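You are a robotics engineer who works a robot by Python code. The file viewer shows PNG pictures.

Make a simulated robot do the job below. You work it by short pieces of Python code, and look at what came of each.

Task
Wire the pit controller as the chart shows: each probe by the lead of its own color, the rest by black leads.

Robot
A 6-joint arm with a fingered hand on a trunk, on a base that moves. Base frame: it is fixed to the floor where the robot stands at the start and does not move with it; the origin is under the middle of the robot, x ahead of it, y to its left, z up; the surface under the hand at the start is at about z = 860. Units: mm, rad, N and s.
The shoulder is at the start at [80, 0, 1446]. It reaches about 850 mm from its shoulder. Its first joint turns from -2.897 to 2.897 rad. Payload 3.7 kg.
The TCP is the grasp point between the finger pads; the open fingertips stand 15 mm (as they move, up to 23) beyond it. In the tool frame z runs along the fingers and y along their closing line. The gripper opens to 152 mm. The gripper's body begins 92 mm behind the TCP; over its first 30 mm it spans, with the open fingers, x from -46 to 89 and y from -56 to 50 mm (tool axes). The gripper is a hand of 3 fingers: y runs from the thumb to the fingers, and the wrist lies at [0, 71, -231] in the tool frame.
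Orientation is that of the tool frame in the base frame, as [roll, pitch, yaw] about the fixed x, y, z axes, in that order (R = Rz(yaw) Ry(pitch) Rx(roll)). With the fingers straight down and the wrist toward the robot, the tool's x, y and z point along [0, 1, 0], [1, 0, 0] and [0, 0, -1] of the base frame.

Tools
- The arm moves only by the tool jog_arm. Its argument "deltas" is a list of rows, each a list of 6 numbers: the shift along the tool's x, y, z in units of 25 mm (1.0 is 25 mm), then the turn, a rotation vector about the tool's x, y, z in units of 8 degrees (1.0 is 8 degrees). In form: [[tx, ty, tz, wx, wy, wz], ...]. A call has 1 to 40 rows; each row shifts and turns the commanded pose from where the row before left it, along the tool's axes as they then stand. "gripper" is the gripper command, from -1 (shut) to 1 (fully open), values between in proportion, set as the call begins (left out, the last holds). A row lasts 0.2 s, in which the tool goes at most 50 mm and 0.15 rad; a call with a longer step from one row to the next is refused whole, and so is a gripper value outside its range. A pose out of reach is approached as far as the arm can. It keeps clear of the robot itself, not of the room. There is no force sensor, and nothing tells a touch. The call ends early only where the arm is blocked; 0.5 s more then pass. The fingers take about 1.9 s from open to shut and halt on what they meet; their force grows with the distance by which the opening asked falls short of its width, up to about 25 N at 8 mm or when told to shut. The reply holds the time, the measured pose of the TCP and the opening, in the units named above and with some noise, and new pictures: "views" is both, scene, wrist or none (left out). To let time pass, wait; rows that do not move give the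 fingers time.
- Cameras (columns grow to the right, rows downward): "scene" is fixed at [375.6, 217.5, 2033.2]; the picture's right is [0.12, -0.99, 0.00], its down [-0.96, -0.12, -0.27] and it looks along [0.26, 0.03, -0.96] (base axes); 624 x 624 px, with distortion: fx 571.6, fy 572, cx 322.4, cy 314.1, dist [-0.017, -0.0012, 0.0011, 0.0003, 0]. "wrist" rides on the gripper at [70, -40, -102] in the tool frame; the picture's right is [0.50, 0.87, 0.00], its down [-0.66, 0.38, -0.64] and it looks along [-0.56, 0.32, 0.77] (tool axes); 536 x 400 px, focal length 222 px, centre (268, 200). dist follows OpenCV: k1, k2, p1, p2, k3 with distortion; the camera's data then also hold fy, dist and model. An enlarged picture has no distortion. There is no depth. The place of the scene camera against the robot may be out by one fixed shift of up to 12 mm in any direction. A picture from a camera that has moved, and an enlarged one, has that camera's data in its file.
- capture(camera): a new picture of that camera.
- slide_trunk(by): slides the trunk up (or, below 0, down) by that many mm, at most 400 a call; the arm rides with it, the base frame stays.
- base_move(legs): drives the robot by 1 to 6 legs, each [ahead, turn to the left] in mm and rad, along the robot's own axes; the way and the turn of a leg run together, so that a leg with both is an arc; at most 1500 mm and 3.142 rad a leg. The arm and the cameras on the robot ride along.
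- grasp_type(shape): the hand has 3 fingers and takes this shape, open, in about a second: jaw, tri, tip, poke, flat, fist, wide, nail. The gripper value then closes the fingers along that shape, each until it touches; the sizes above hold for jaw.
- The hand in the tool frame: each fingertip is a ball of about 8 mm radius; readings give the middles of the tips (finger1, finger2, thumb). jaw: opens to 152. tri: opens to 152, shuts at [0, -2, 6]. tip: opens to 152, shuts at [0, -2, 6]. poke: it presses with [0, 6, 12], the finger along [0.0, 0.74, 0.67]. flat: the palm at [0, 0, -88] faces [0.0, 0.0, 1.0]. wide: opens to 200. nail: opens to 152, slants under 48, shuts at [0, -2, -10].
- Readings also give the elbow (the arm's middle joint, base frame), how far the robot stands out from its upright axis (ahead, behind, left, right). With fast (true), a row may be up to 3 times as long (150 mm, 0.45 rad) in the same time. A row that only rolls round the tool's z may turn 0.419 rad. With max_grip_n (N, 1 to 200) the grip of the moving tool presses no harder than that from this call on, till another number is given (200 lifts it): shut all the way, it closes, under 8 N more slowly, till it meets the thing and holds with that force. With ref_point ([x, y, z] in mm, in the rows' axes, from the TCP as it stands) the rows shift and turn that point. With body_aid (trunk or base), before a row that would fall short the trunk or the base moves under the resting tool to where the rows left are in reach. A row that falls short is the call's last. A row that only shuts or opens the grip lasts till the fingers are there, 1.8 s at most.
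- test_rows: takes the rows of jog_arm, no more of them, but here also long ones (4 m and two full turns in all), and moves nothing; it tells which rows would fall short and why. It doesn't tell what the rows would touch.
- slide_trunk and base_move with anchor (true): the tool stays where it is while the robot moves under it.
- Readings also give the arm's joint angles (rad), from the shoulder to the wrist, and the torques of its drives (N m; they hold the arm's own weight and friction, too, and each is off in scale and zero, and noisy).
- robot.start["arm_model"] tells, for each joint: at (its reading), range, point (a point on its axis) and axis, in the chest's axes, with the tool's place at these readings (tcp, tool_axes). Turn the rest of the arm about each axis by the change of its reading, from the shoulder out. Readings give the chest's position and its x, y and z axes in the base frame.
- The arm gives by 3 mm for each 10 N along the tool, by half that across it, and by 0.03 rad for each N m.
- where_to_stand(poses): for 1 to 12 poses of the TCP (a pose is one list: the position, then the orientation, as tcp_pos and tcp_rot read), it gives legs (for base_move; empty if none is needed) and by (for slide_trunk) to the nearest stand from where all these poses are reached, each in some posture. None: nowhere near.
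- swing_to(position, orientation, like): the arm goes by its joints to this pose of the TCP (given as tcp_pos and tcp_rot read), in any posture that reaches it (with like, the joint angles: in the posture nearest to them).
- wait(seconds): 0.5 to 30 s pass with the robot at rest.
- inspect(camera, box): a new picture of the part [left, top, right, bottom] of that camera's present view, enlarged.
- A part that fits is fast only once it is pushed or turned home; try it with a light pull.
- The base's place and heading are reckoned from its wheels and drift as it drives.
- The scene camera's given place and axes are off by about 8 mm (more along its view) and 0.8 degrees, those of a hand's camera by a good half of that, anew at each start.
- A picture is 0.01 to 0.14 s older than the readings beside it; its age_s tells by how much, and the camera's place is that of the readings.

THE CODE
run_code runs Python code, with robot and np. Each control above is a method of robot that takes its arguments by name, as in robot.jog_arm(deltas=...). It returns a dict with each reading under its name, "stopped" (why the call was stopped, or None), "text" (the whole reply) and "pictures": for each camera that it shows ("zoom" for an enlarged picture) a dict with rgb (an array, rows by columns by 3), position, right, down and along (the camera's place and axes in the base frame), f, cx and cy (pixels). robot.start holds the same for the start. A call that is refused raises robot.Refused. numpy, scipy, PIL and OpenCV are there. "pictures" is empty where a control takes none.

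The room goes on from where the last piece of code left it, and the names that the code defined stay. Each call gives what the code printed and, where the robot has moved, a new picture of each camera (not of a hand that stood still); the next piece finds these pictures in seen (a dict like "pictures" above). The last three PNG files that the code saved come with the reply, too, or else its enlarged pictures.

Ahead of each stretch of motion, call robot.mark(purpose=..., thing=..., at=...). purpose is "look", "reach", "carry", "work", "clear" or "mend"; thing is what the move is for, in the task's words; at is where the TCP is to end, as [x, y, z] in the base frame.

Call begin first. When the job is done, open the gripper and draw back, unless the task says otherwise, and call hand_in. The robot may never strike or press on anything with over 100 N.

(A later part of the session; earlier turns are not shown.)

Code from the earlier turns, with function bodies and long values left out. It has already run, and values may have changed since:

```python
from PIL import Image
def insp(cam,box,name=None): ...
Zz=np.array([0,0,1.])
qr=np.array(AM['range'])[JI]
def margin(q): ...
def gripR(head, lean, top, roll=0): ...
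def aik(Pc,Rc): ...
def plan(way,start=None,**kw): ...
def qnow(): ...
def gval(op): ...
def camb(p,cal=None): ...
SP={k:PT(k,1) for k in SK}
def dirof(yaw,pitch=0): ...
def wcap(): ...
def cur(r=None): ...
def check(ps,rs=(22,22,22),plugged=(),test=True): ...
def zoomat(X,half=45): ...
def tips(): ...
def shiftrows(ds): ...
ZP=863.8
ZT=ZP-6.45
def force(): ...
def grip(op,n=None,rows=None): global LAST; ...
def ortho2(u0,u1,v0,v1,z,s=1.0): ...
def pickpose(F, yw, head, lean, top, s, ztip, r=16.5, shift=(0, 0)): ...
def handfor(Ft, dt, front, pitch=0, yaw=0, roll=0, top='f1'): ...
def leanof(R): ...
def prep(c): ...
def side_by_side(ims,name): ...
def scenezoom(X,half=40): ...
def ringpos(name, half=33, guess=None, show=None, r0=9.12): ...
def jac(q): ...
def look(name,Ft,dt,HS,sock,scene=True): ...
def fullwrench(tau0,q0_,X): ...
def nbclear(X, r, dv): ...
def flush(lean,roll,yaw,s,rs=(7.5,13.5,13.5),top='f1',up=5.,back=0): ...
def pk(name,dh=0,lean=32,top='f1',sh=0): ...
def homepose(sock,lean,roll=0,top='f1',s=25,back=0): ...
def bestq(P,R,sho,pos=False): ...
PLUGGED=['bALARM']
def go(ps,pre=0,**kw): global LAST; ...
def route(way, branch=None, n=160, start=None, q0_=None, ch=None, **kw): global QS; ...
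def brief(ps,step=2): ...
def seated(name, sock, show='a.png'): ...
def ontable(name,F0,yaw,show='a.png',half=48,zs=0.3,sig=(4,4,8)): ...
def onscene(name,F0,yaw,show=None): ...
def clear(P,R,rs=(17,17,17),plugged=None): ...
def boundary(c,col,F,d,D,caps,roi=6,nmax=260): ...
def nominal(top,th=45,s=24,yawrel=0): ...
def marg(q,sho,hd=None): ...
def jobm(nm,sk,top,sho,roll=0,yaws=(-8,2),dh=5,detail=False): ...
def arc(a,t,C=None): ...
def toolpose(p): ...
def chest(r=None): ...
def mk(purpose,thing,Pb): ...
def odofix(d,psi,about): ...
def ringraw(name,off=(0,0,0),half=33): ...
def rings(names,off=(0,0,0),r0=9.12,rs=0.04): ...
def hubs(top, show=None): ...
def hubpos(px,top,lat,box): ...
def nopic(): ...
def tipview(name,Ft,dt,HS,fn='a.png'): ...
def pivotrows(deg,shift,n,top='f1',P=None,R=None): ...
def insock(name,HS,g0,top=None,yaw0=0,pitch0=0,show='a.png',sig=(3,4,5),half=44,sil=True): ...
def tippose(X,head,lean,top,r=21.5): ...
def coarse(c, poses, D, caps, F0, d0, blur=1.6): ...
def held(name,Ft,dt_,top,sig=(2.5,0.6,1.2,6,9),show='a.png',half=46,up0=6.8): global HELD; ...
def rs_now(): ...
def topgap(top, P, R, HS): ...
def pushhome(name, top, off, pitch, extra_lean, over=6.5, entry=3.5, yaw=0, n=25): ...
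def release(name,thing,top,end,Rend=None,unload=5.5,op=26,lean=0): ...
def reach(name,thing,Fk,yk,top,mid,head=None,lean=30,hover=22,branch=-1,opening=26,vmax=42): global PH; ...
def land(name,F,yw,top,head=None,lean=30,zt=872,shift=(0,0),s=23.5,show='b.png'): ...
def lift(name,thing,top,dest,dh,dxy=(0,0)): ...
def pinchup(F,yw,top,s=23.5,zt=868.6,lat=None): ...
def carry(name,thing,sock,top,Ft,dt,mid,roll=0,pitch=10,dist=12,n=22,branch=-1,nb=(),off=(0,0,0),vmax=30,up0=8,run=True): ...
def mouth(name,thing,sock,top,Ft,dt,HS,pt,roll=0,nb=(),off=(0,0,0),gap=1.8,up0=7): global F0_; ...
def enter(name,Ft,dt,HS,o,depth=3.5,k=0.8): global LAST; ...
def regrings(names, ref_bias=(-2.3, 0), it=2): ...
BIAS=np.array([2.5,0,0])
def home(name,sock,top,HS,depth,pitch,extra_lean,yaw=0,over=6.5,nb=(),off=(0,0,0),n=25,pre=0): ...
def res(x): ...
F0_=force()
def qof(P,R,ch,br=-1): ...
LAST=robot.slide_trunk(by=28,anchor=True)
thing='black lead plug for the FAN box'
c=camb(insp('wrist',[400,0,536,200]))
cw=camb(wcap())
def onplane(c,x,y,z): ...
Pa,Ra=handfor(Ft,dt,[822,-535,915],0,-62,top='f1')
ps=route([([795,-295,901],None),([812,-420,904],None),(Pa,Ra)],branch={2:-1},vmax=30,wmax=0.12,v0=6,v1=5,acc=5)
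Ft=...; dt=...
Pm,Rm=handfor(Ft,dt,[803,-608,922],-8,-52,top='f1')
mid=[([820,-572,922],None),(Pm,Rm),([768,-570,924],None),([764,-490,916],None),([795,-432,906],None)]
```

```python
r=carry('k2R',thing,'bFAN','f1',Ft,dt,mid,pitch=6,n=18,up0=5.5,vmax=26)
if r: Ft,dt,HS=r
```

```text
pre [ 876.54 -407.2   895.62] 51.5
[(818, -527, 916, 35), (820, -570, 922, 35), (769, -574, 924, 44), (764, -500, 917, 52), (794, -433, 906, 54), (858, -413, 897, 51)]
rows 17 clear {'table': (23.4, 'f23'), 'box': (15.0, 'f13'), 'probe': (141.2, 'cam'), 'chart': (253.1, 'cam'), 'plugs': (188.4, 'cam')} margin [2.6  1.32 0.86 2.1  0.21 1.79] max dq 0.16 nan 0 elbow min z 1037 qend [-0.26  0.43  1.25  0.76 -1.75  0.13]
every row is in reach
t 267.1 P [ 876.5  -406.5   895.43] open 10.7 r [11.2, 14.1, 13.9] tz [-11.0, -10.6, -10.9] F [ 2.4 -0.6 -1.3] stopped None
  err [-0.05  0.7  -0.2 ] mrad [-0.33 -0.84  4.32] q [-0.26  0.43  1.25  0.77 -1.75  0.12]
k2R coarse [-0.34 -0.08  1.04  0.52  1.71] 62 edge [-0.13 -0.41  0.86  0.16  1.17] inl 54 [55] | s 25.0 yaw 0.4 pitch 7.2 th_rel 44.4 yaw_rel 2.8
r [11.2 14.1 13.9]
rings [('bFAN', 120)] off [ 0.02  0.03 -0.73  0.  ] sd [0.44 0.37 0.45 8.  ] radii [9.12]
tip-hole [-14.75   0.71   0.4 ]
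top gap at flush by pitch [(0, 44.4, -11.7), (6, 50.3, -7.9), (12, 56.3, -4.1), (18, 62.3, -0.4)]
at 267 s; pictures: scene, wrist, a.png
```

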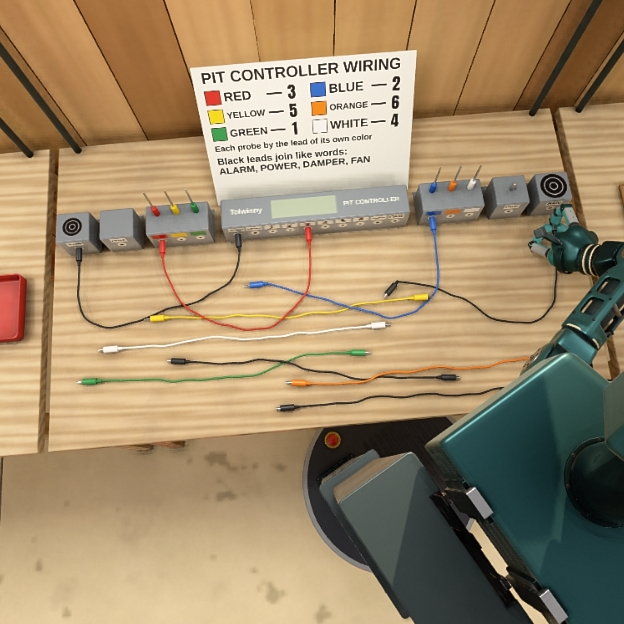

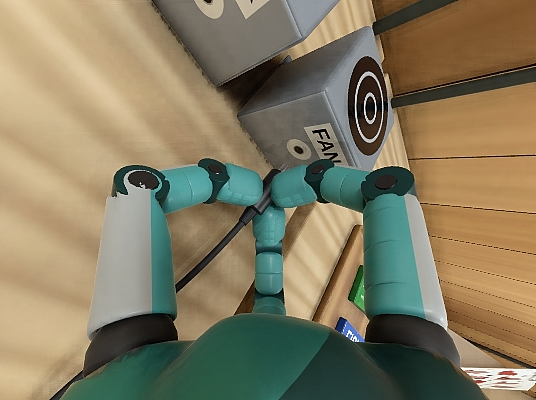

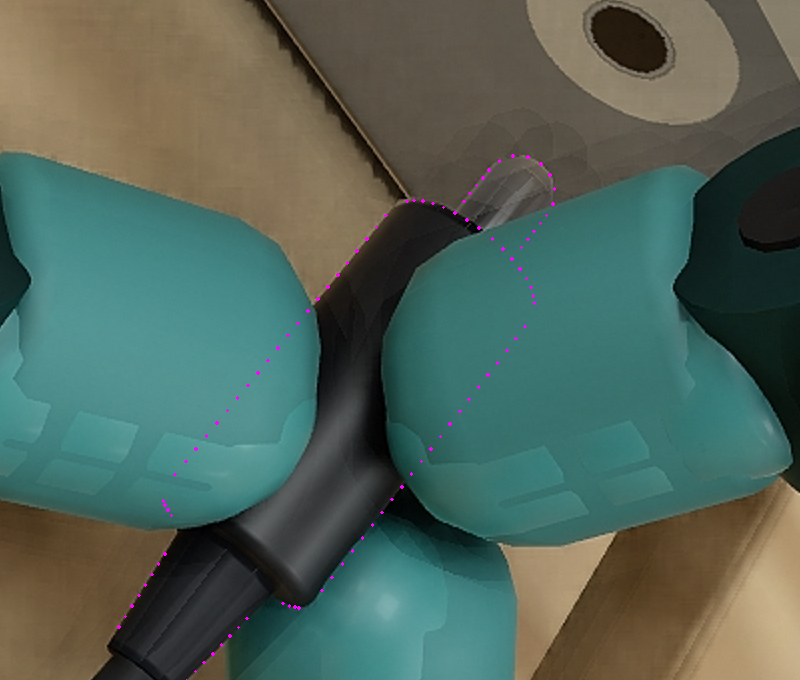

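```python
r=mouth('k2R',thing,'bFAN','f1',Ft,dt,HS,11,up0=6)
if r: Ft,dt,HS,o=r
```

```text
rows 4 clear {'table': (18.9, 'f23'), 'box': (4.2, 'f13'), 'probe': (135.9, 'cam'), 'chart': (248.8, 'cam'), 'plugs': (183.4, 'cam')} margin [2.6  1.57 1.15 2.06 0.26 2.88] max dq 0.04 nan 0 elbow min z 1071 qend [-0.26  0.44  1.19  0.8  -1.67  0.06]
every row is in reach
t 268.4 P [ 889.04 -407.04  894.  ] open 10.7 r [11.2, 14.1, 13.9] tz [-11.0, -10.6, -10.9] F [ 1.7 -0.8 -1.1] stopped None
  err [-0.57  0.02  0.78] mrad [-2.7   2.03 -1.36] q [-0.26  0.43  1.2   0.8  -1.67  0.06]
k2R coarse [-0.05  0.01  1.83 -1.14 -1.34] 61 edge [ 0.14 -0.58  1.11  0.1  -0.09] inl 55 [56] | s 25.1 yaw 0.1 pitch 10.8 th_rel 44.4 yaw_rel 2.9
rings [('bFAN', 71)] off [-0.68 -0.14 -0.04  0.  ] sd [0.64 0.58 0.69 8.  ] radii [9.12]
tip-hole [-1.45  0.05 -0.57] across the view 0.23 top gap now 6.1
at 268 s; pictures: scene, wrist, a.png
```

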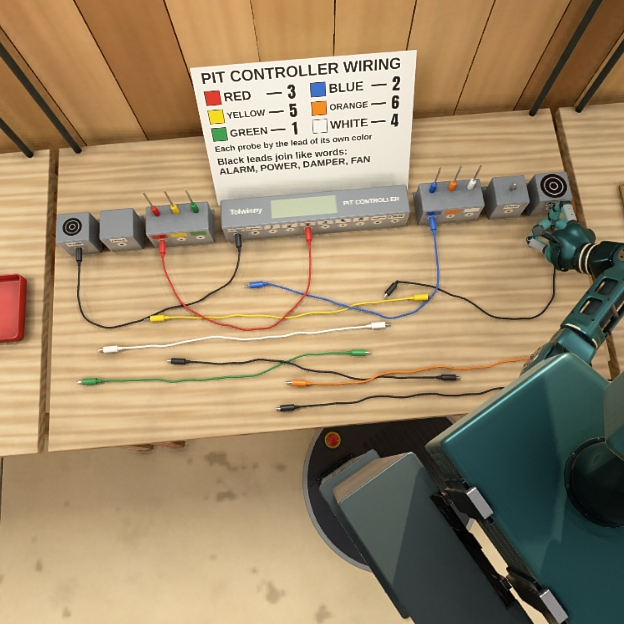

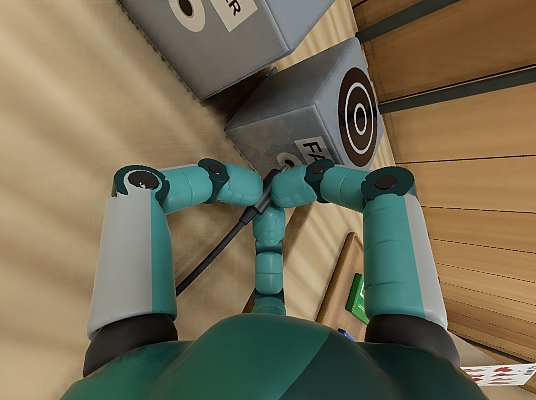

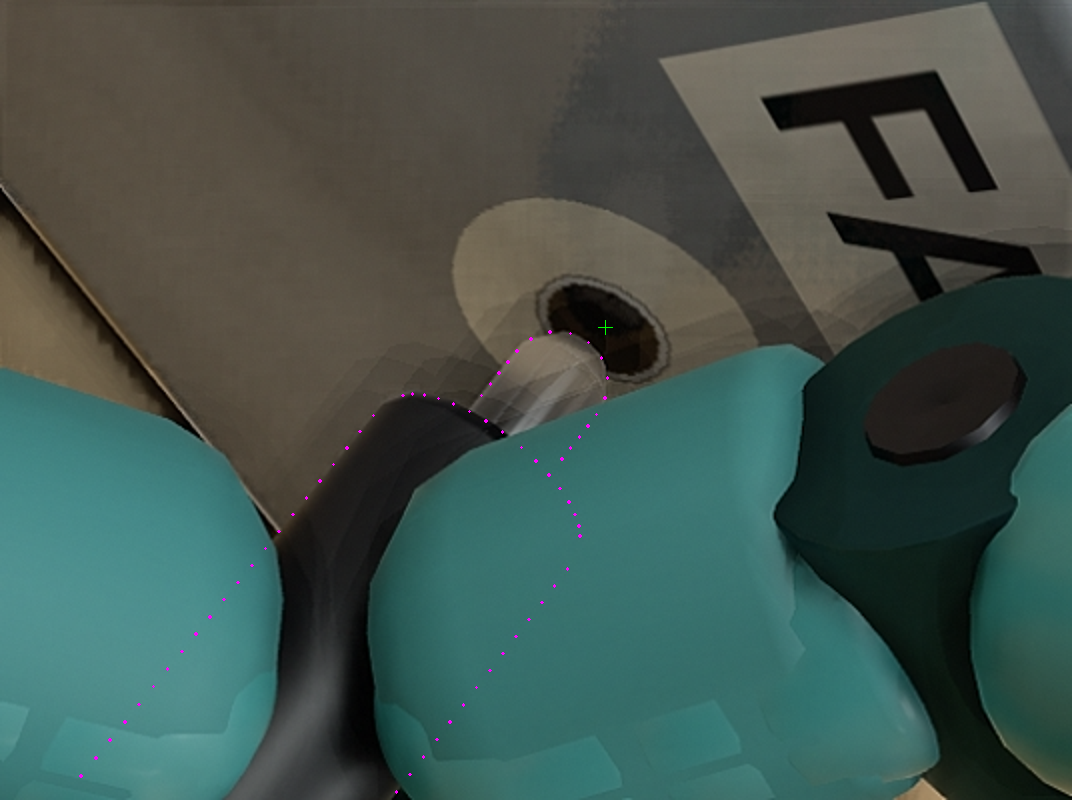

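```python
enter('k2R',Ft,dt,HS,o,depth=3.8,k=0.6)
```

```text
moved [4.84 0.68 1.34] dF [-4.39  2.11  1.71] tip-hole [3.39 0.79 0.79]
at 269 s; pictures: scene, wrist, a.png
```

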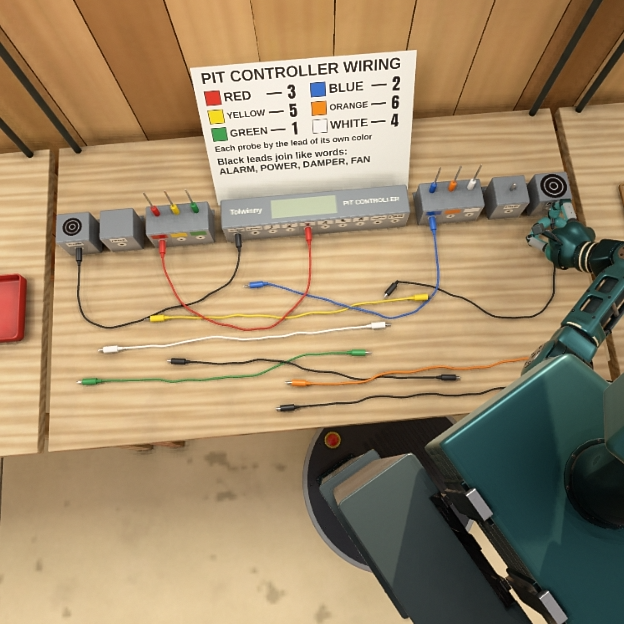

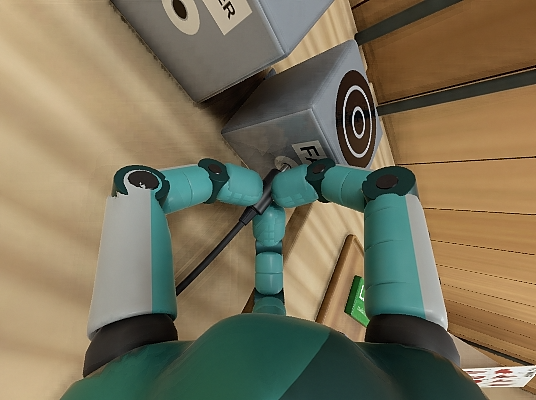

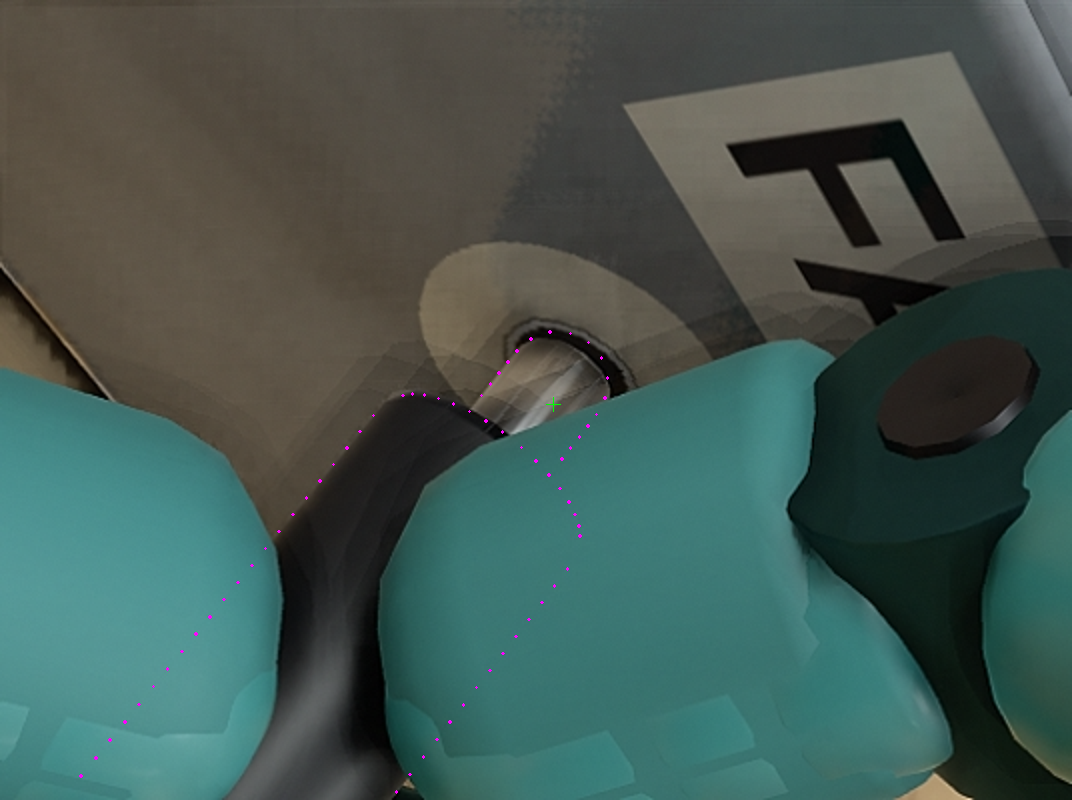

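```python
H=rings(['bFAN'],(0,0,0)); print(H-HS)
Ft2,dt2=held('k2R',Ft,dt,'f1',up0=6.5,sig=(1.2,0.6,1.2,3,4))
print(HELD['F']+9.45*HELD['d']-H, topgap('f1',*cur(),H), rs_now(), LAST['fingertips'], force()-F0_)
```

```text
rings [('bFAN', 67)] off [0.99 0.62 0.85 0.  ] sd [0.66 0.61 0.73 8.  ] radii [9.12]
[1.67 0.76 0.89]
k2R coarse [-0.26 -0.24  2.03  0.16 -0.02] 57 edge [ 0.   -0.51  1.71 -0.07  0.01] inl 55 [57] | s 25.1 yaw 0.1 pitch 10.9 th_rel 44.4 yaw_rel 2.8
[1.71 0.06 0.01] 2.5 (11.550446416709056, 14.05570230503482, 13.9) [[9.7, 6.3, -10.7], [-11.9, 7.5, -10.6], [0.6, -13.9, -10.9]] [-4.39  2.11  1.71]
at 269 s; pictures: a.png
```

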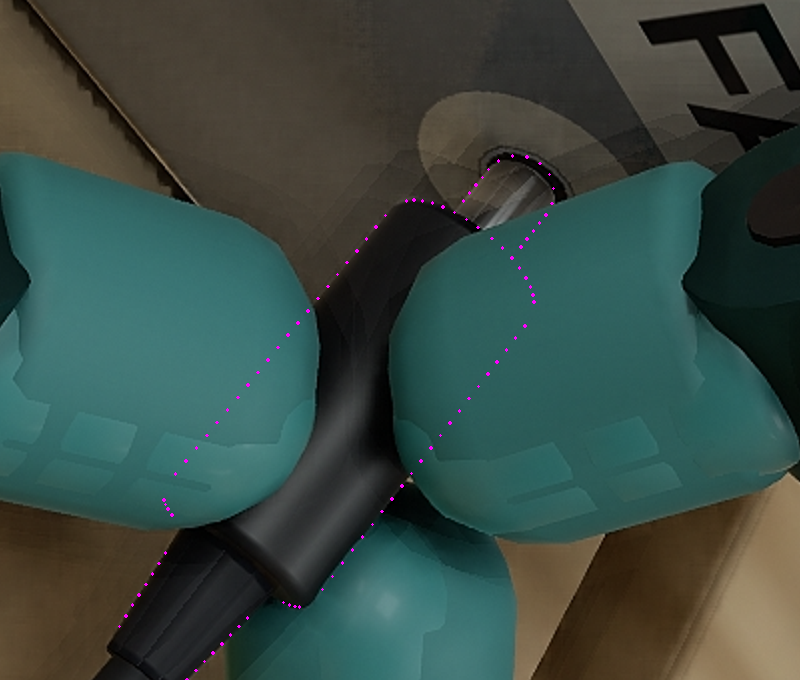

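```python
x=home('k2R','bFAN','f1',H,1.7,7.5,10,over=4.8,n=22)
```

```text
lean 65.3 top gap at flush 2.3 clear at flush {'table': (22.8, 'f27'), 'box': (-1.1, 'f13'), 'probe': (139.0, 'cam'), 'chart': (250.9, 'cam'), 'plugs': (181.4, 'cam')}
rows 7 clear {'table': (21.3, 'f23'), 'box': (-5.9, 'f13'), 'probe': (132.0, 'cam'), 'chart': (245.5, 'cam'), 'plugs': (180.0, 'cam')} margin [2.6  1.54 1.09 1.94 0.34 2.9 ] max dq 0.06 nan 0 elbow min z 1067 qend [-0.25  0.42  1.12  0.92 -1.54 -0.11]
every row is in reach
t 271.4 P [ 901.43 -407.45  899.9 ] open 10.5 r [9.5, 13.2, 13.9] tz [-12.3, -11.0, -10.9] F [-10.8   1.2  -1.4] stopped None
  err [-4.27 -1.11 -1.53] mrad [2.37 4.93 2.92] q [-0.24  0.42  1.12  0.92 -1.55 -0.11]
dF [-12.58   1.93  -0.34]
rings [] off [0. 0. 0. 0.] sd [6. 6. 6. 8.] radii []
Traceback (most recent call last):
  File "code191", line 1, in <module>
    x=home('k2R','bFAN','f1',H,1.7,7.5,10,over=4.8,n=22)
  File "code163", line 9, in home
    print('dF',force()-F0_); H=rings([sock]+list(nb),off); print('hole moved',H-HS); return insock(name,H,0.8,top)
                               ~~~~~^^^^^^^^^^^^^^^^^^^^^
  File "code127", line 21, in rings
    o=ob[0]; H=ref+x[:3]
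      ~~^^^
IndexError: list index out of range
at 271 s; pictures: scene, wrist, 1619_zoom.png
```

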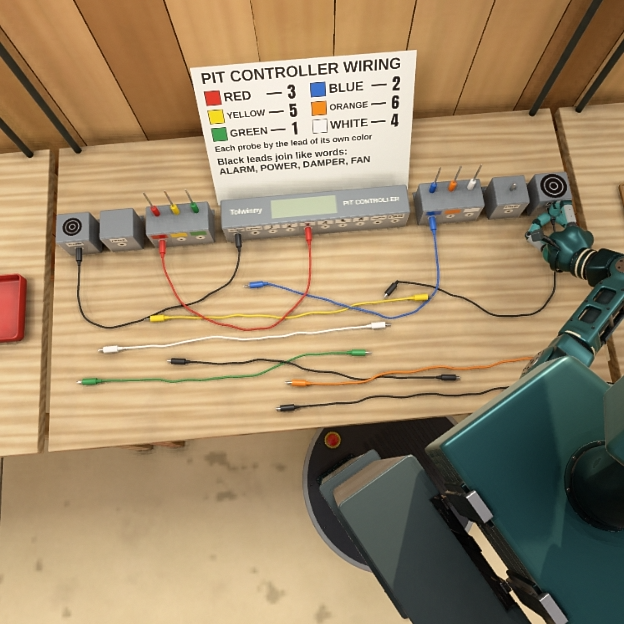

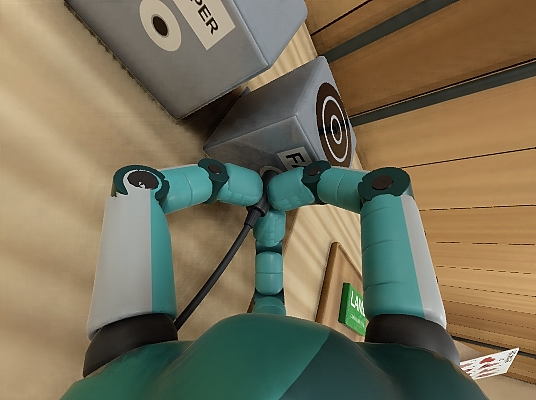

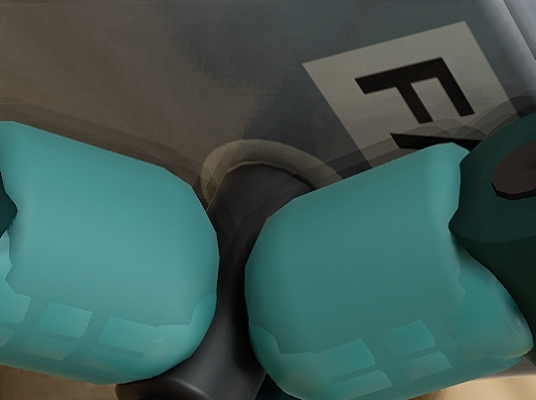

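```python
o_=ringraw('bFAN',(1.5,0.6,0.5)); print(None if o_ is None else {k:v for k,v in o_.items() if k!='c'})
o2=ringraw('bDAMPER',(1.5,0.6,0.5)); print(None if o2 is None else {k:v for k,v in o2.items() if k!='c'})
cz=camb(zoomat(SP['bFAN']-[6,0,0],22)); cs=scenezoom(SP['bFAN']-[14,0,0],26)
side_by_side([Image.fromarray(cz['rgb']).resize((804,600),Image.BICUBIC),Image.fromarray(cs['rgb']).resize((600,600),Image.BICUBIC)],'a.png')
```

```text
{'X': array([ 913.54, -407.29,  898.24]), 'rr': np.float64(9.048678710898898), 'inl': np.int64(54), 'name': 'bFAN'}
{'X': array([ 913.42, -317.52,  897.95]), 'rr': np.float64(9.068981459577788), 'inl': np.int64(102), 'name': 'bDAMPER'}
at 271 s; pictures: a.png
```

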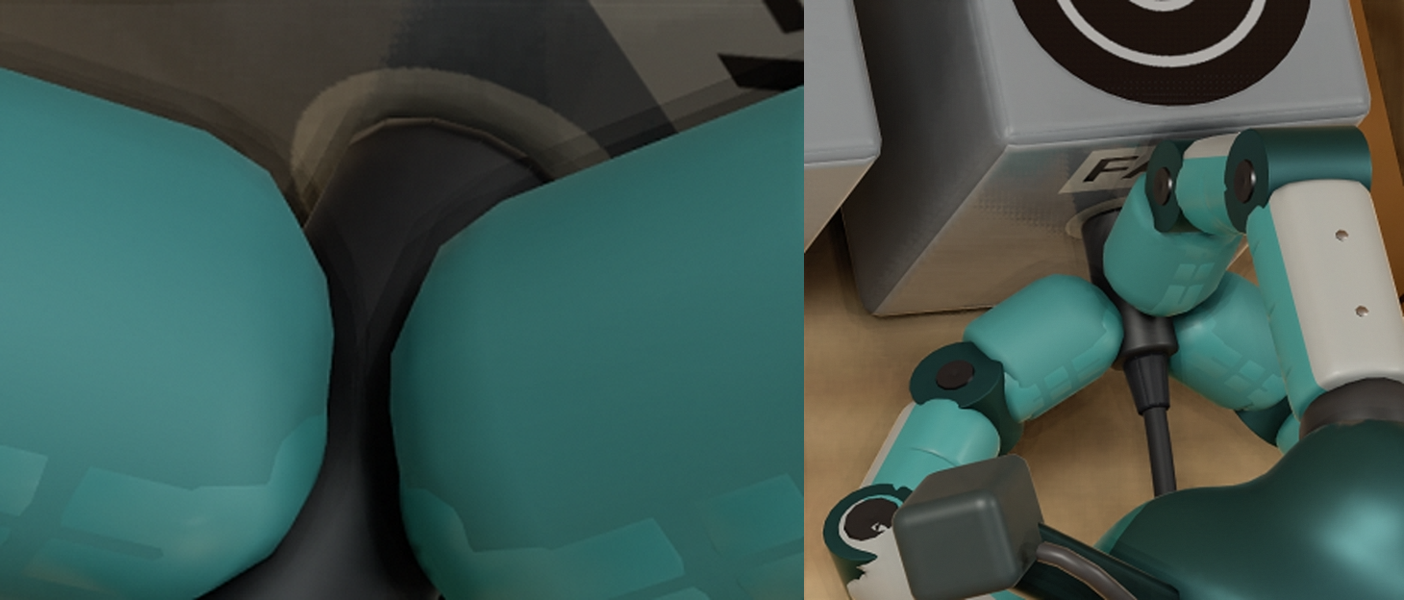

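```python
def ringH(name,off=(0,0,0),r0=9.12):
    o=ringraw(name,off); c=o['c']; w=o['X']-c['position']; return c['position']+w*r0/o['rr'],o['inl']
Hb=o_['X']; x=insock('k2R',Hb,0.8,'f1',half=30)
Hb2=o_['c']['position']+(o_['X']-o_['c']['position'])*9.12/9.06; x=insock('k2R',Hb2,0.8,'f1',half=30,show='b.png')
```

```text
k2R gap 0.2 yaw 0.4 pitch 2.6 sd [0.27 0.63 0.74] 43 [44] tips [[-18.3, 0.5, 16.5], [-25.1, -10.9, 1.9], [-23.8, 12.9, 1.8]]
k2R gap 0.5 yaw 0.2 pitch 2.5 sd [0.27 0.62 0.73] 43 [44] tips [[-18.6, 0.7, 16.8], [-25.3, -10.7, 2.1], [-24.2, 13.1, 2.1]]
at 271 s; pictures: a.png, b.png
```

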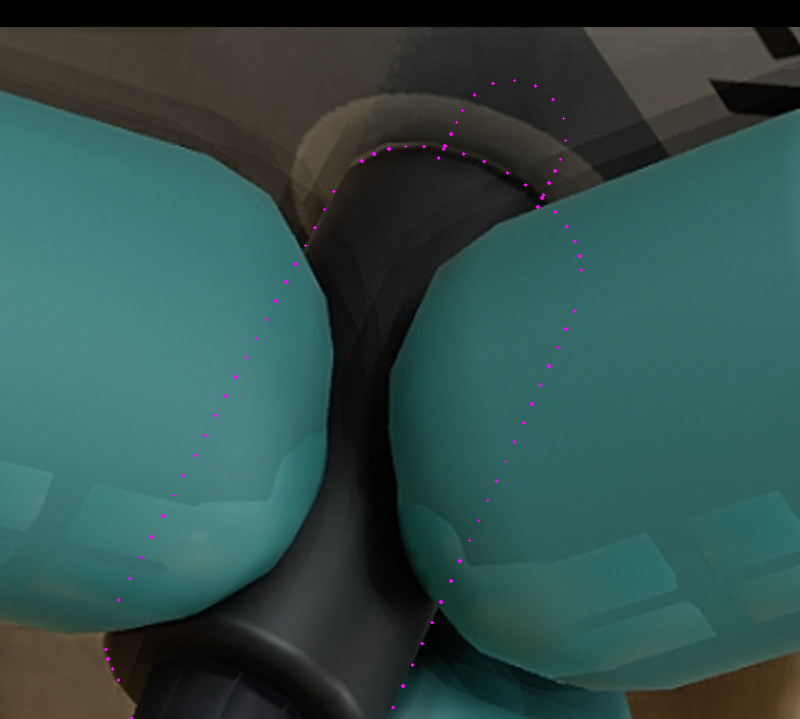

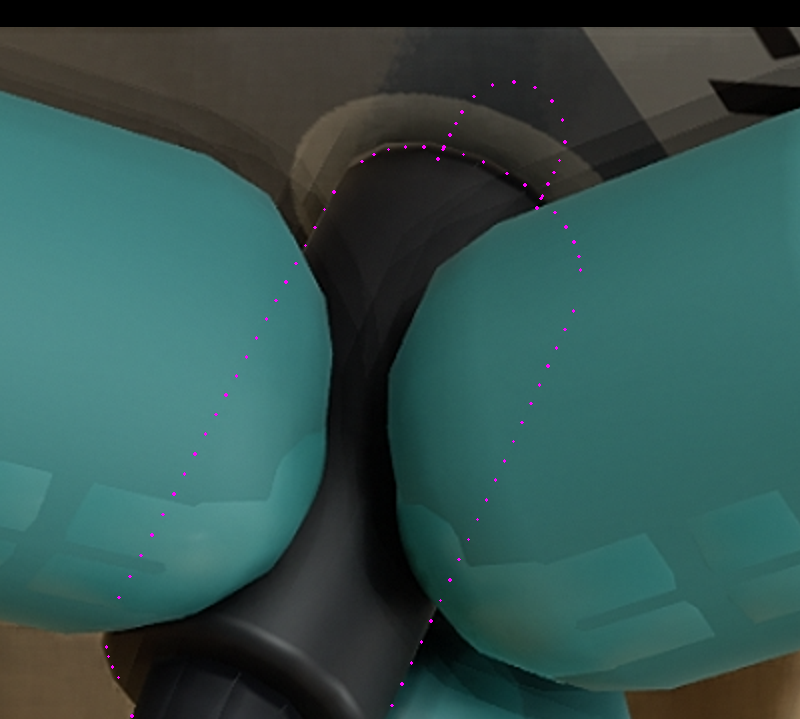

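```python
release('k2R',thing,'f1',[-56,10,36],gripR(-4,54,'f1'),unload=6)
PLUGGED.append('bFAN'); seated('k2R','bFAN')
im=ortho2(660,960,-300,280,ZT+3,2.6); im.save('b.png')
```

```text
rows 7 clear {'table': (18.9, 'f23'), 'box': (-4.2, 'f12'), 'probe': (139.3, 'cam'), 'chart': (251.6, 'cam'), 'plugs': (182.1, 'cam')} margin [2.62 1.46 1.02 1.95 0.14 2.77] max dq 0.13 nan 0 elbow min z 1055 qend [-0.21  0.32  1.55  0.82 -1.87  0.23]
every row is in reach
t 273.2 P [ 851.46 -395.91  936.71] open 25.2 r [21.3, 22.8, 20.7] tz [-10.2, -10.2, -10.2] F [-1.1 -0.1  0.6] stopped None
  err [6.03 1.53 0.81] mrad [-3.11 -0.27 -8.36] q [-0.22  0.32  1.56  0.82 -1.86  0.25]
at 273 s; pictures: scene, wrist, a.png, b.png
```

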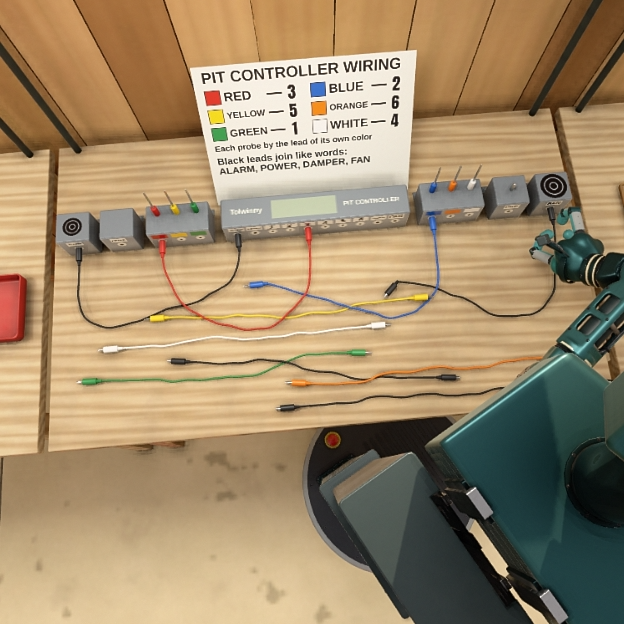

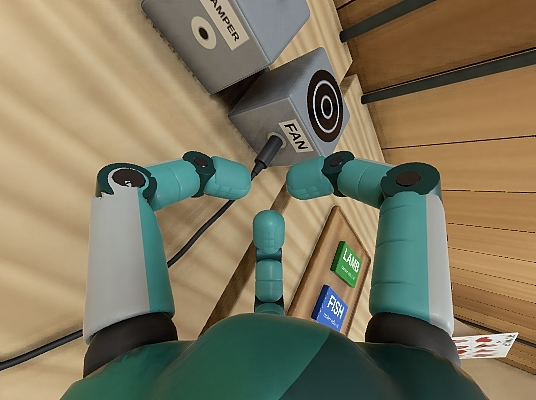

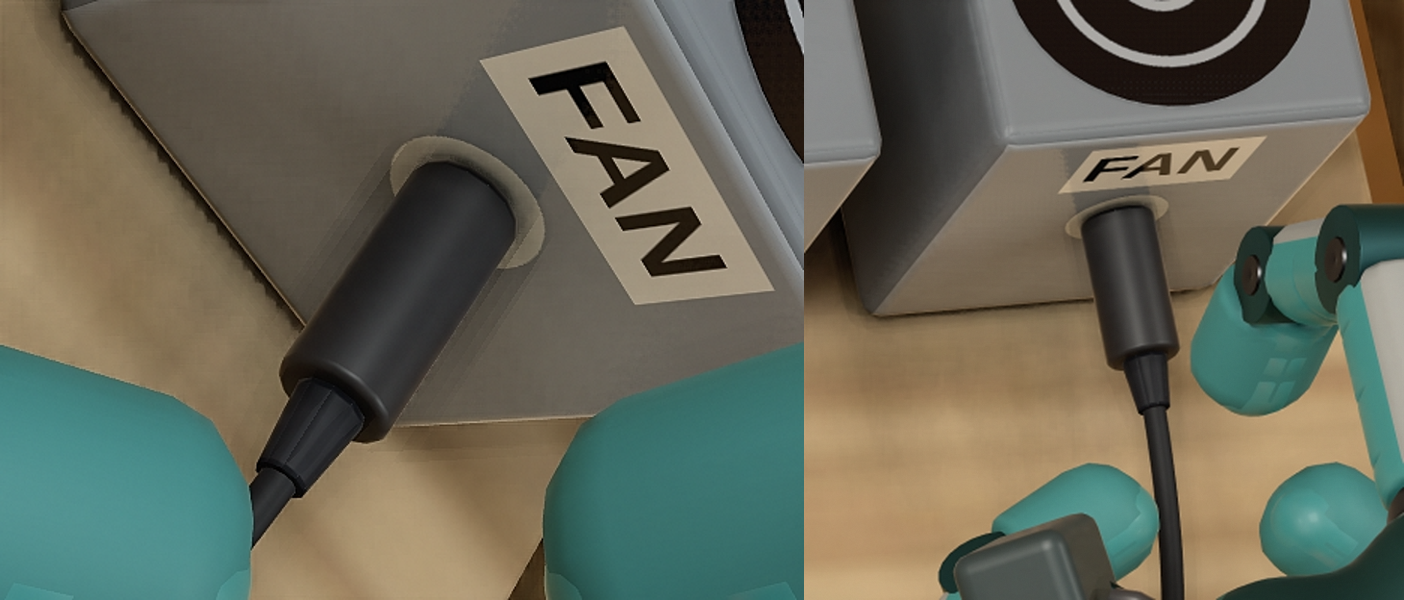

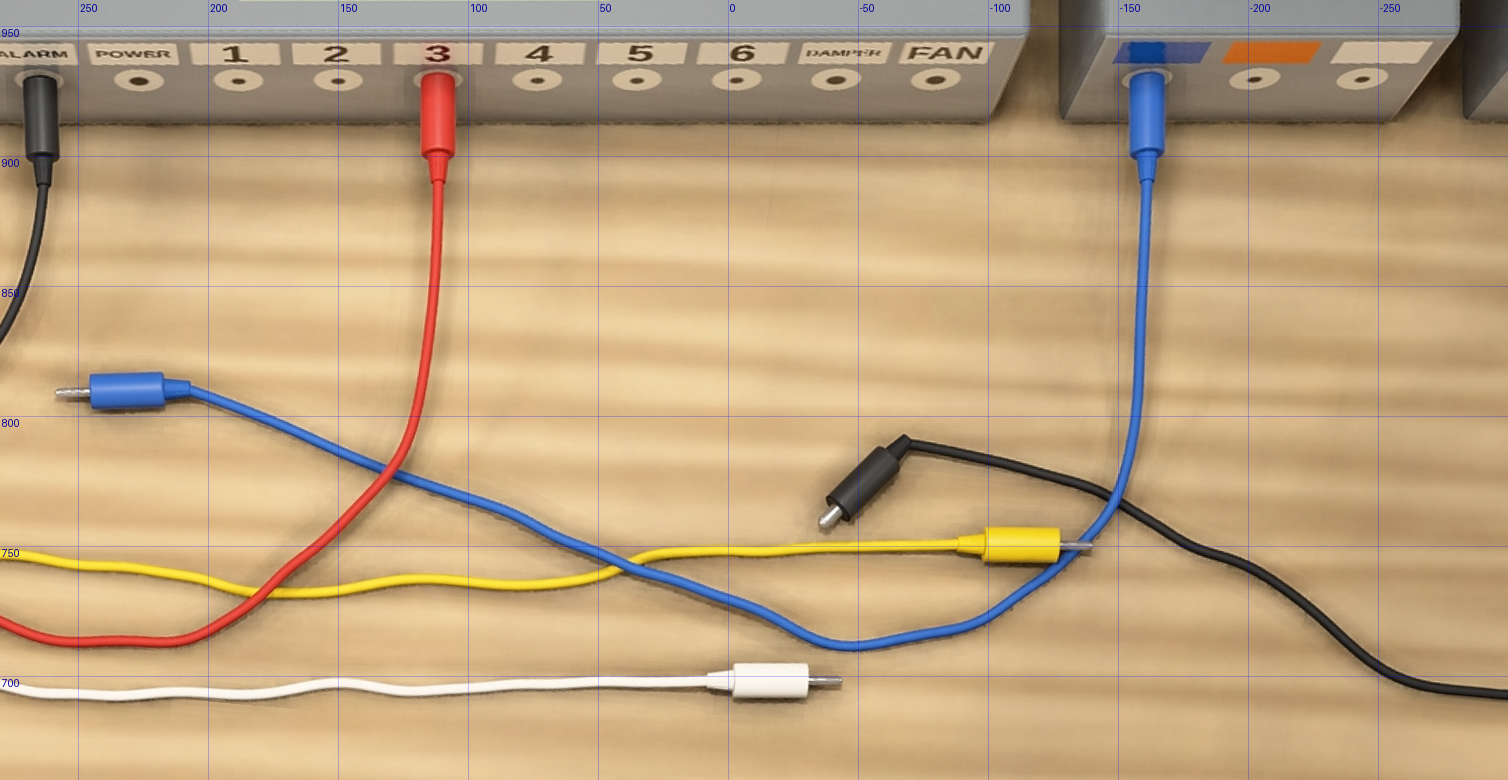

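```python
Fk,yk=onscene('k2L',(764,-42),135,show='a.png')
Fy,yy=onscene('yelR',(750,-127),-90)
C0,Rc=chest(); ch=(C0,Rc)
for top in ('thumb','f1'):
  for hd in (120,135,145,155):
    P_,R_=pickpose(Fk-BIAS,yk,hd,30,top,23.5,871)
    s=aik(Rc.T@(P_-C0),Rc.T@R_); print(top,hd,[(np.round(q,2).tolist(),round(margin(q).min(),2)) for q in s if margin(q).min()>-0.2])
for lean in (42,50,56,62):
  for yw_ in (-6,0):
    P_,R_=tippose(SP['cFAN']-[30,0,-4],yw_,lean,'thumb',13.5)
    s=aik(Rc.T@(P_-C0),Rc.T@R_); print('ins',lean,yw_,[(np.round(q,2).tolist(),round(margin(q).min(),2)) for q in s if margin(q).min()>-0.2])
print(qnow(),qr)
```

```text
k2L scene [765.35 -42.13 132.5 ] [395] [103] edge [764.73 -43.2  134.76] 64 50
yelR scene [ 749.5  -125.81  -90.4 ] [477] [463] edge [ 749.28 -125.71  -90.54] 67 67
thumb 120 [([-0.94, 0.5, 1.01, 1.1, -2.15, 1.24], np.float64(-0.14))]
thumb 135 []
thumb 145 []
thumb 155 []
f1 120 []
f1 135 []
f1 145 [([-1.26, 0.54, 1.13, -0.38, -2.16, -1.58], np.float64(-0.15))]
f1 155 [([-1.3, 0.55, 1.12, -0.44, -2.1, -1.73], np.float64(-0.1))]
ins 42 -6 [([-1.39, -0.02, 1.71, -1.03, -0.5, -2.11], np.float64(0.85)), ([-1.39, -0.02, 1.71, 2.11, 0.5, 1.04], np.float64(0.46))]
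ins 42 0 [([-1.32, -0.04, 1.73, -0.78, -0.36, -2.36], np.float64(0.64)), ([-1.32, -0.04, 1.73, 2.36, 0.36, 0.78], np.float64(0.5))]
ins 50 -6 [([-1.41, -0.06, 1.64, -1.54, -0.45, -1.6], np.float64(0.92)), ([-1.41, -0.06, 1.64, 1.6, 0.45, 1.54], np.float64(0.51))]
ins 50 0 [([-1.33, -0.08, 1.66, -1.51, -0.27, -1.63], np.float64(0.9)), ([-1.33, -0.08, 1.66, 1.63, 0.27, 1.51], np.float64(0.69))]
ins 56 -6 [([-1.42, -0.07, 1.57, -1.93, -0.5, -1.22], np.float64(0.93)), ([-1.42, -0.07, 1.57, 1.21, 0.5, 1.92], np.float64(0.46))]
ins 56 0 [([-1.34, -0.09, 1.59, -2.13, -0.33, -1.02], np.float64(0.73)), ([-1.34, -0.09, 1.59, 1.01, 0.33, 2.13], np.float64(0.63))]
ins 62 -6 [([-1.43, -0.07, 1.47, -2.23, -0.6, -0.92], np.float64(0.63)), ([-1.43, -0.07, 1.47, 0.91, 0.6, 2.22], np.float64(0.36))]
ins 62 0 [([-1.35, -0.09, 1.5, -2.48, -0.47, -0.67], np.float64(0.38)), ([-1.35, -0.09, 1.5, 0.66, 0.47, 2.48], np.float64(0.49))]
[-0.22  0.32  1.56  0.82 -1.86  0.25] [[-2.86  2.86]
 [-1.15  2.16]
 [ 0.03  2.57]
 [-2.86  2.86]
 [-2.01  0.96]
 [-3.    3.  ]]
at 273 s; pictures: a.png
```

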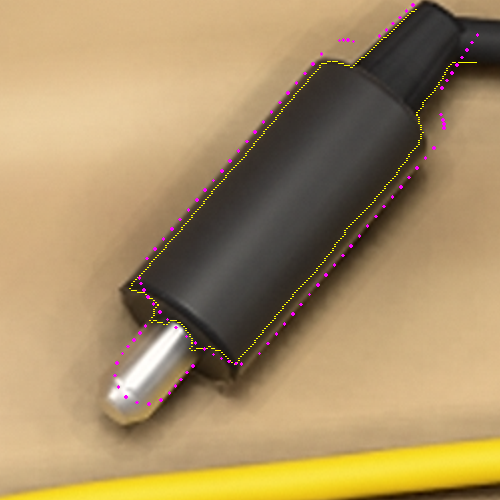

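```python
thing='black lead plug for the FAN socket of the controller'
M=Fk-BIAS-18*dirof(yk); print(M)
Ph,Rh=tippose([M[0],M[1],874.5],95,30,'thumb',24.5)
way=[(np.array([822,-300,950.]),None),(np.array([790,-150,945.]),None),(Ph+[1,-16,46],Rh),(Ph+[0,0,22],Rh)]
ps=route(way,branch={2:-1,3:-1},vmax=42,v0=8,v1=5,acc=9); brief(ps,2)
print(clear(Ph,Rh,(24.5,)*3))
if check(ps,(24.5,)*3):
    mk('reach',thing,Ph); go(ps,gripper=gval(32))
    F,yw=ontable('k2L',Fk-BIAS,yk)
```

```text
[774.9  -55.98 863.8 ]
[(851, -396, 937, 54), (847, -383, 939, 52), (837, -354, 945, 47), (825, -311, 950, 40), (812, -258, 950, 34), (797, -185, 947, 29), (781, -104, 938, 28), (774, -55, 917, 30), (774, -41, 894, 30)]
{'table': (5.8, 'f13'), 'box': (59.9, 'cam'), 'probe': (107.4, 'wrist'), 'chart': (129.7, 'cam'), 'plugs': (63.1, 'f17')}
rows 16 clear {'table': (27.8, 'f13'), 'box': (48.1, 'f10'), 'probe': (100.1, 'cam'), 'chart': (128.2, 'cam'), 'plugs': (41.3, 'f20')} margin [1.99 1.36 0.76 1.57 0.06 1.28] max dq 0.17 nan 0 elbow min z 1041 qend [-0.88  0.25  1.5   1.26 -1.89  1.65]
every row is in reach
t 276.8 P [769.53 -42.   894.09] open 30.2 r [24.7, 24.3, 24.0] tz [-10.2, -9.3, -9.4] F [ 0.7 -0.3 -0.4] stopped None
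  err [-4.03 -1.47 -0.05] mrad [ 1.51 -1.82  1.87] q [-0.87  0.24  1.51  1.26 -1.89  1.65]
k2L sil [758.03 -40.55 142.39 863.34] [221] [101] edge [758.66 -39.85 137.22 863.21] 37 32
at 277 s; pictures: scene, wrist, a.png
```

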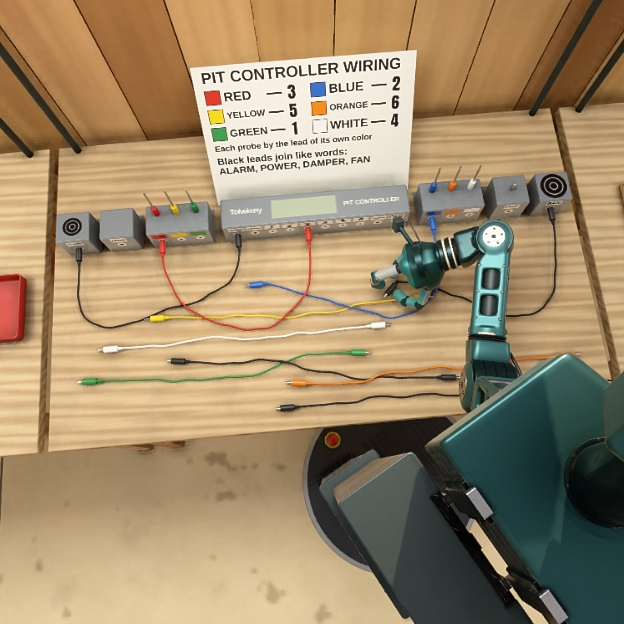

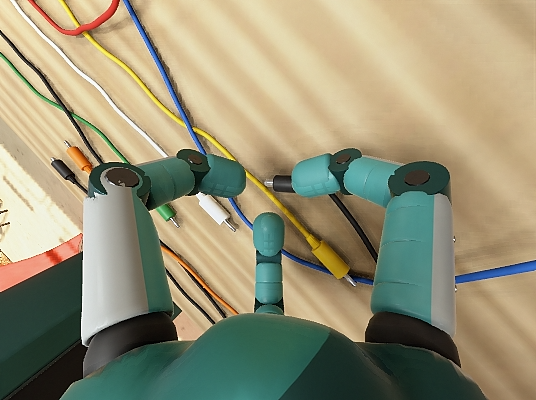

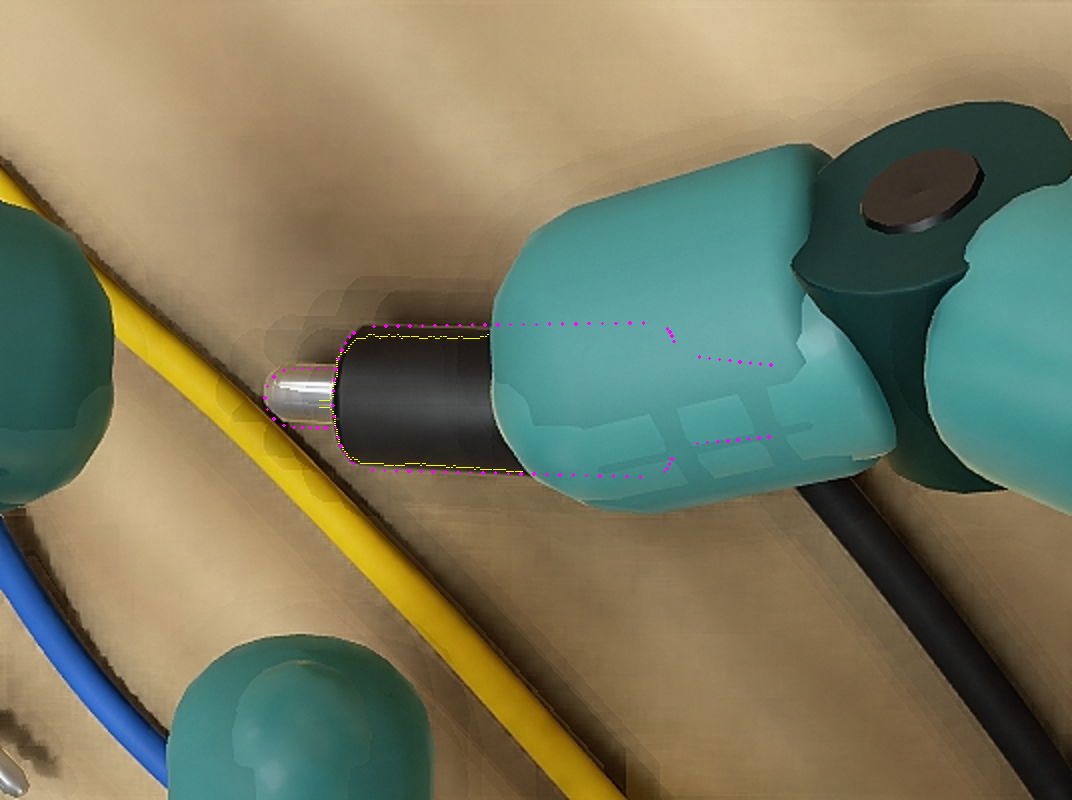

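```python
M=F-18.5*dirof(yw); Ph,Rh=tippose([M[0],M[1],874.0],95,30,'thumb',24.5); P,R=cur(); print(Ph-P)
ps=plan([(Ph+[0,0,9],Rh),(Ph+[1,0,0.3],Rh),(Ph+[10,2,0],Rh),(Ph+[22,4,0],Rh)],vmax=8,v0=5,v1=3,acc=4); brief(ps,1)
if check(ps,(24.5,)*3):
    go(ps); print(tips())
    F1,yw1=ontable('k2L',np.array([787,-28,ZP]),95,sig=(6,6,20))
    T=tips(); d=dirof(yw1); print('tips',[np.round([(t-F1)@d,(t-F1)@np.cross(Zz,d),t[2]],1).tolist() for t in T])
```

```text
[  1.36   5.04 -22.45]
[(770, -42, 894, 30), (770, -39, 889, 30), (771, -37, 882, 30), (771, -37, 875, 30), (775, -36, 872, 30), (782, -35, 872, 30), (789, -34, 872, 30), (793, -33, 872, 30)]
rows 7 clear {'table': (5.3, 'f13'), 'box': (46.1, 'f17'), 'probe': (88.3, 'wrist'), 'chart': (110.4, 'cam'), 'plugs': (60.9, 'f18')} margin [1.96 1.39 1.06 1.6  0.11 1.35] max dq 0.03 nan 0 elbow min z 1045 qend [-0.9   0.31  1.33  1.23 -1.82  1.55]
every row is in reach
t 278.6 P [795.04 -32.13 871.56] open 30.4 r [24.7, 24.3, 24.0] tz [-10.2, -9.3, -9.4] F [-0.3 -1.1  0.1] stopped None
  err [ 2.15  0.83 -0.08] mrad [ 1.01 -3.62  0.63] q [-0.9   0.31  1.32  1.23 -1.82  1.54]
[[817.64 -46.13 874.21]
 [775.45 -49.14 873.42]
 [793.75 -16.12 891.71]]
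k2L sil [783.87 -30.99 108.74 863.62] [348] [161] edge [783.86 -31.   108.41 863.39] 65 63
tips [[-25.0, -27.3, 874.2], [-14.6, 13.7, 873.4], [11.0, -14.1, 891.7]]
at 279 s; pictures: scene, wrist, a.png
```

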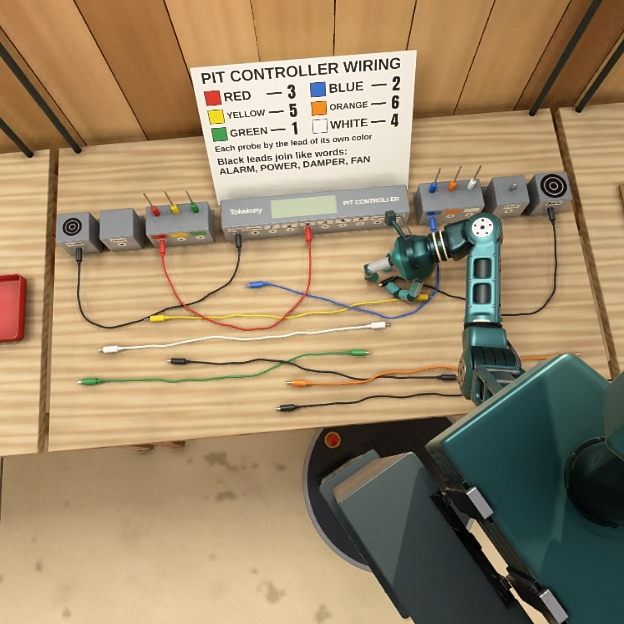

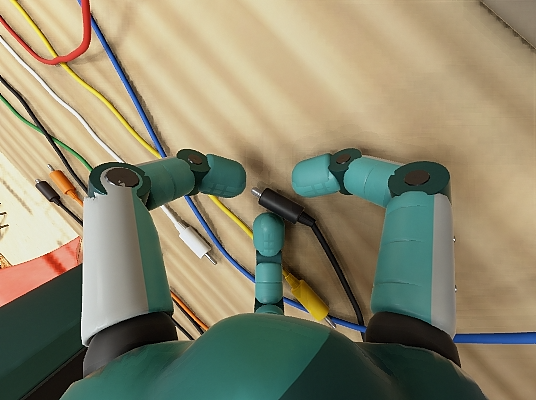

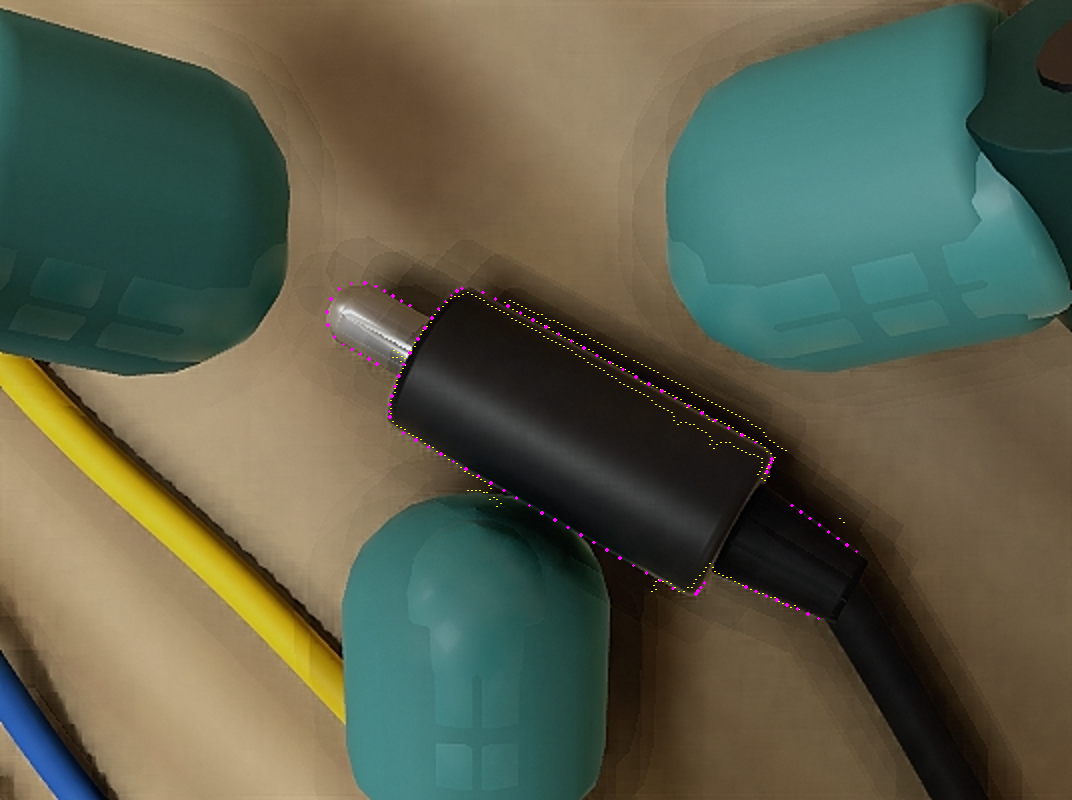

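```python
sh=np.array([0.0,-8.2,0]); grip(0,5,shiftrows([sh*0.7+[0,0,-2.8],sh*0.3+[0,0,-1.2],[0,0,-0.8],[0,0,-0.7],[0,0,0]])); print('tip z',tips()[:,2])
r=lift('k2L',thing,'thumb',SP['cFAN']-[30,0,0],-10,(4,-4))
if r: Ft,dt=r
```

```text
t 280.1 P [795.66 -40.66 868.81] open 7.1 r [13.2, 16.9, 8.6] tz [-8.8, -9.3, -10.0] F [-0.6 -0.2  3.7] stopped None
tip z [873.3  872.99 881.77]
rows 5 clear {'table': (4.1, 'f23'), 'box': (43.5, 'cam'), 'probe': (86.2, 'wrist'), 'chart': (107.2, 'cam'), 'plugs': (53.3, 'f17')} margin [1.98 1.39 1.05 1.58 0.15 1.3 ] max dq 0.07 nan 0 elbow min z 1046 qend [-0.85  0.24  1.52  1.28 -1.75  1.7 ]
every row is in reach
t 281.6 P [798.39 -43.89 900.12] open 7.1 r [12.8, 16.2, 8.5] tz [-8.4, -9.0, -12.0] F [-0.3 -1.3  0.2] stopped None
  err [-1.27  0.77 -1.69] mrad [-0.89  2.87  2.31] q [-0.85  0.24  1.51  1.28 -1.75  1.7 ]
k2L coarse [-1.84 -0.86 -1.3   4.46  4.74] 43 edge [-1.7  -0.54 -1.99  2.92  6.23] inl 31 [39] | s 19.4 yaw 88.1 pitch 2.0 th_rel 29.8 yaw_rel 2.9
at 282 s; pictures: scene, wrist, a.png
```

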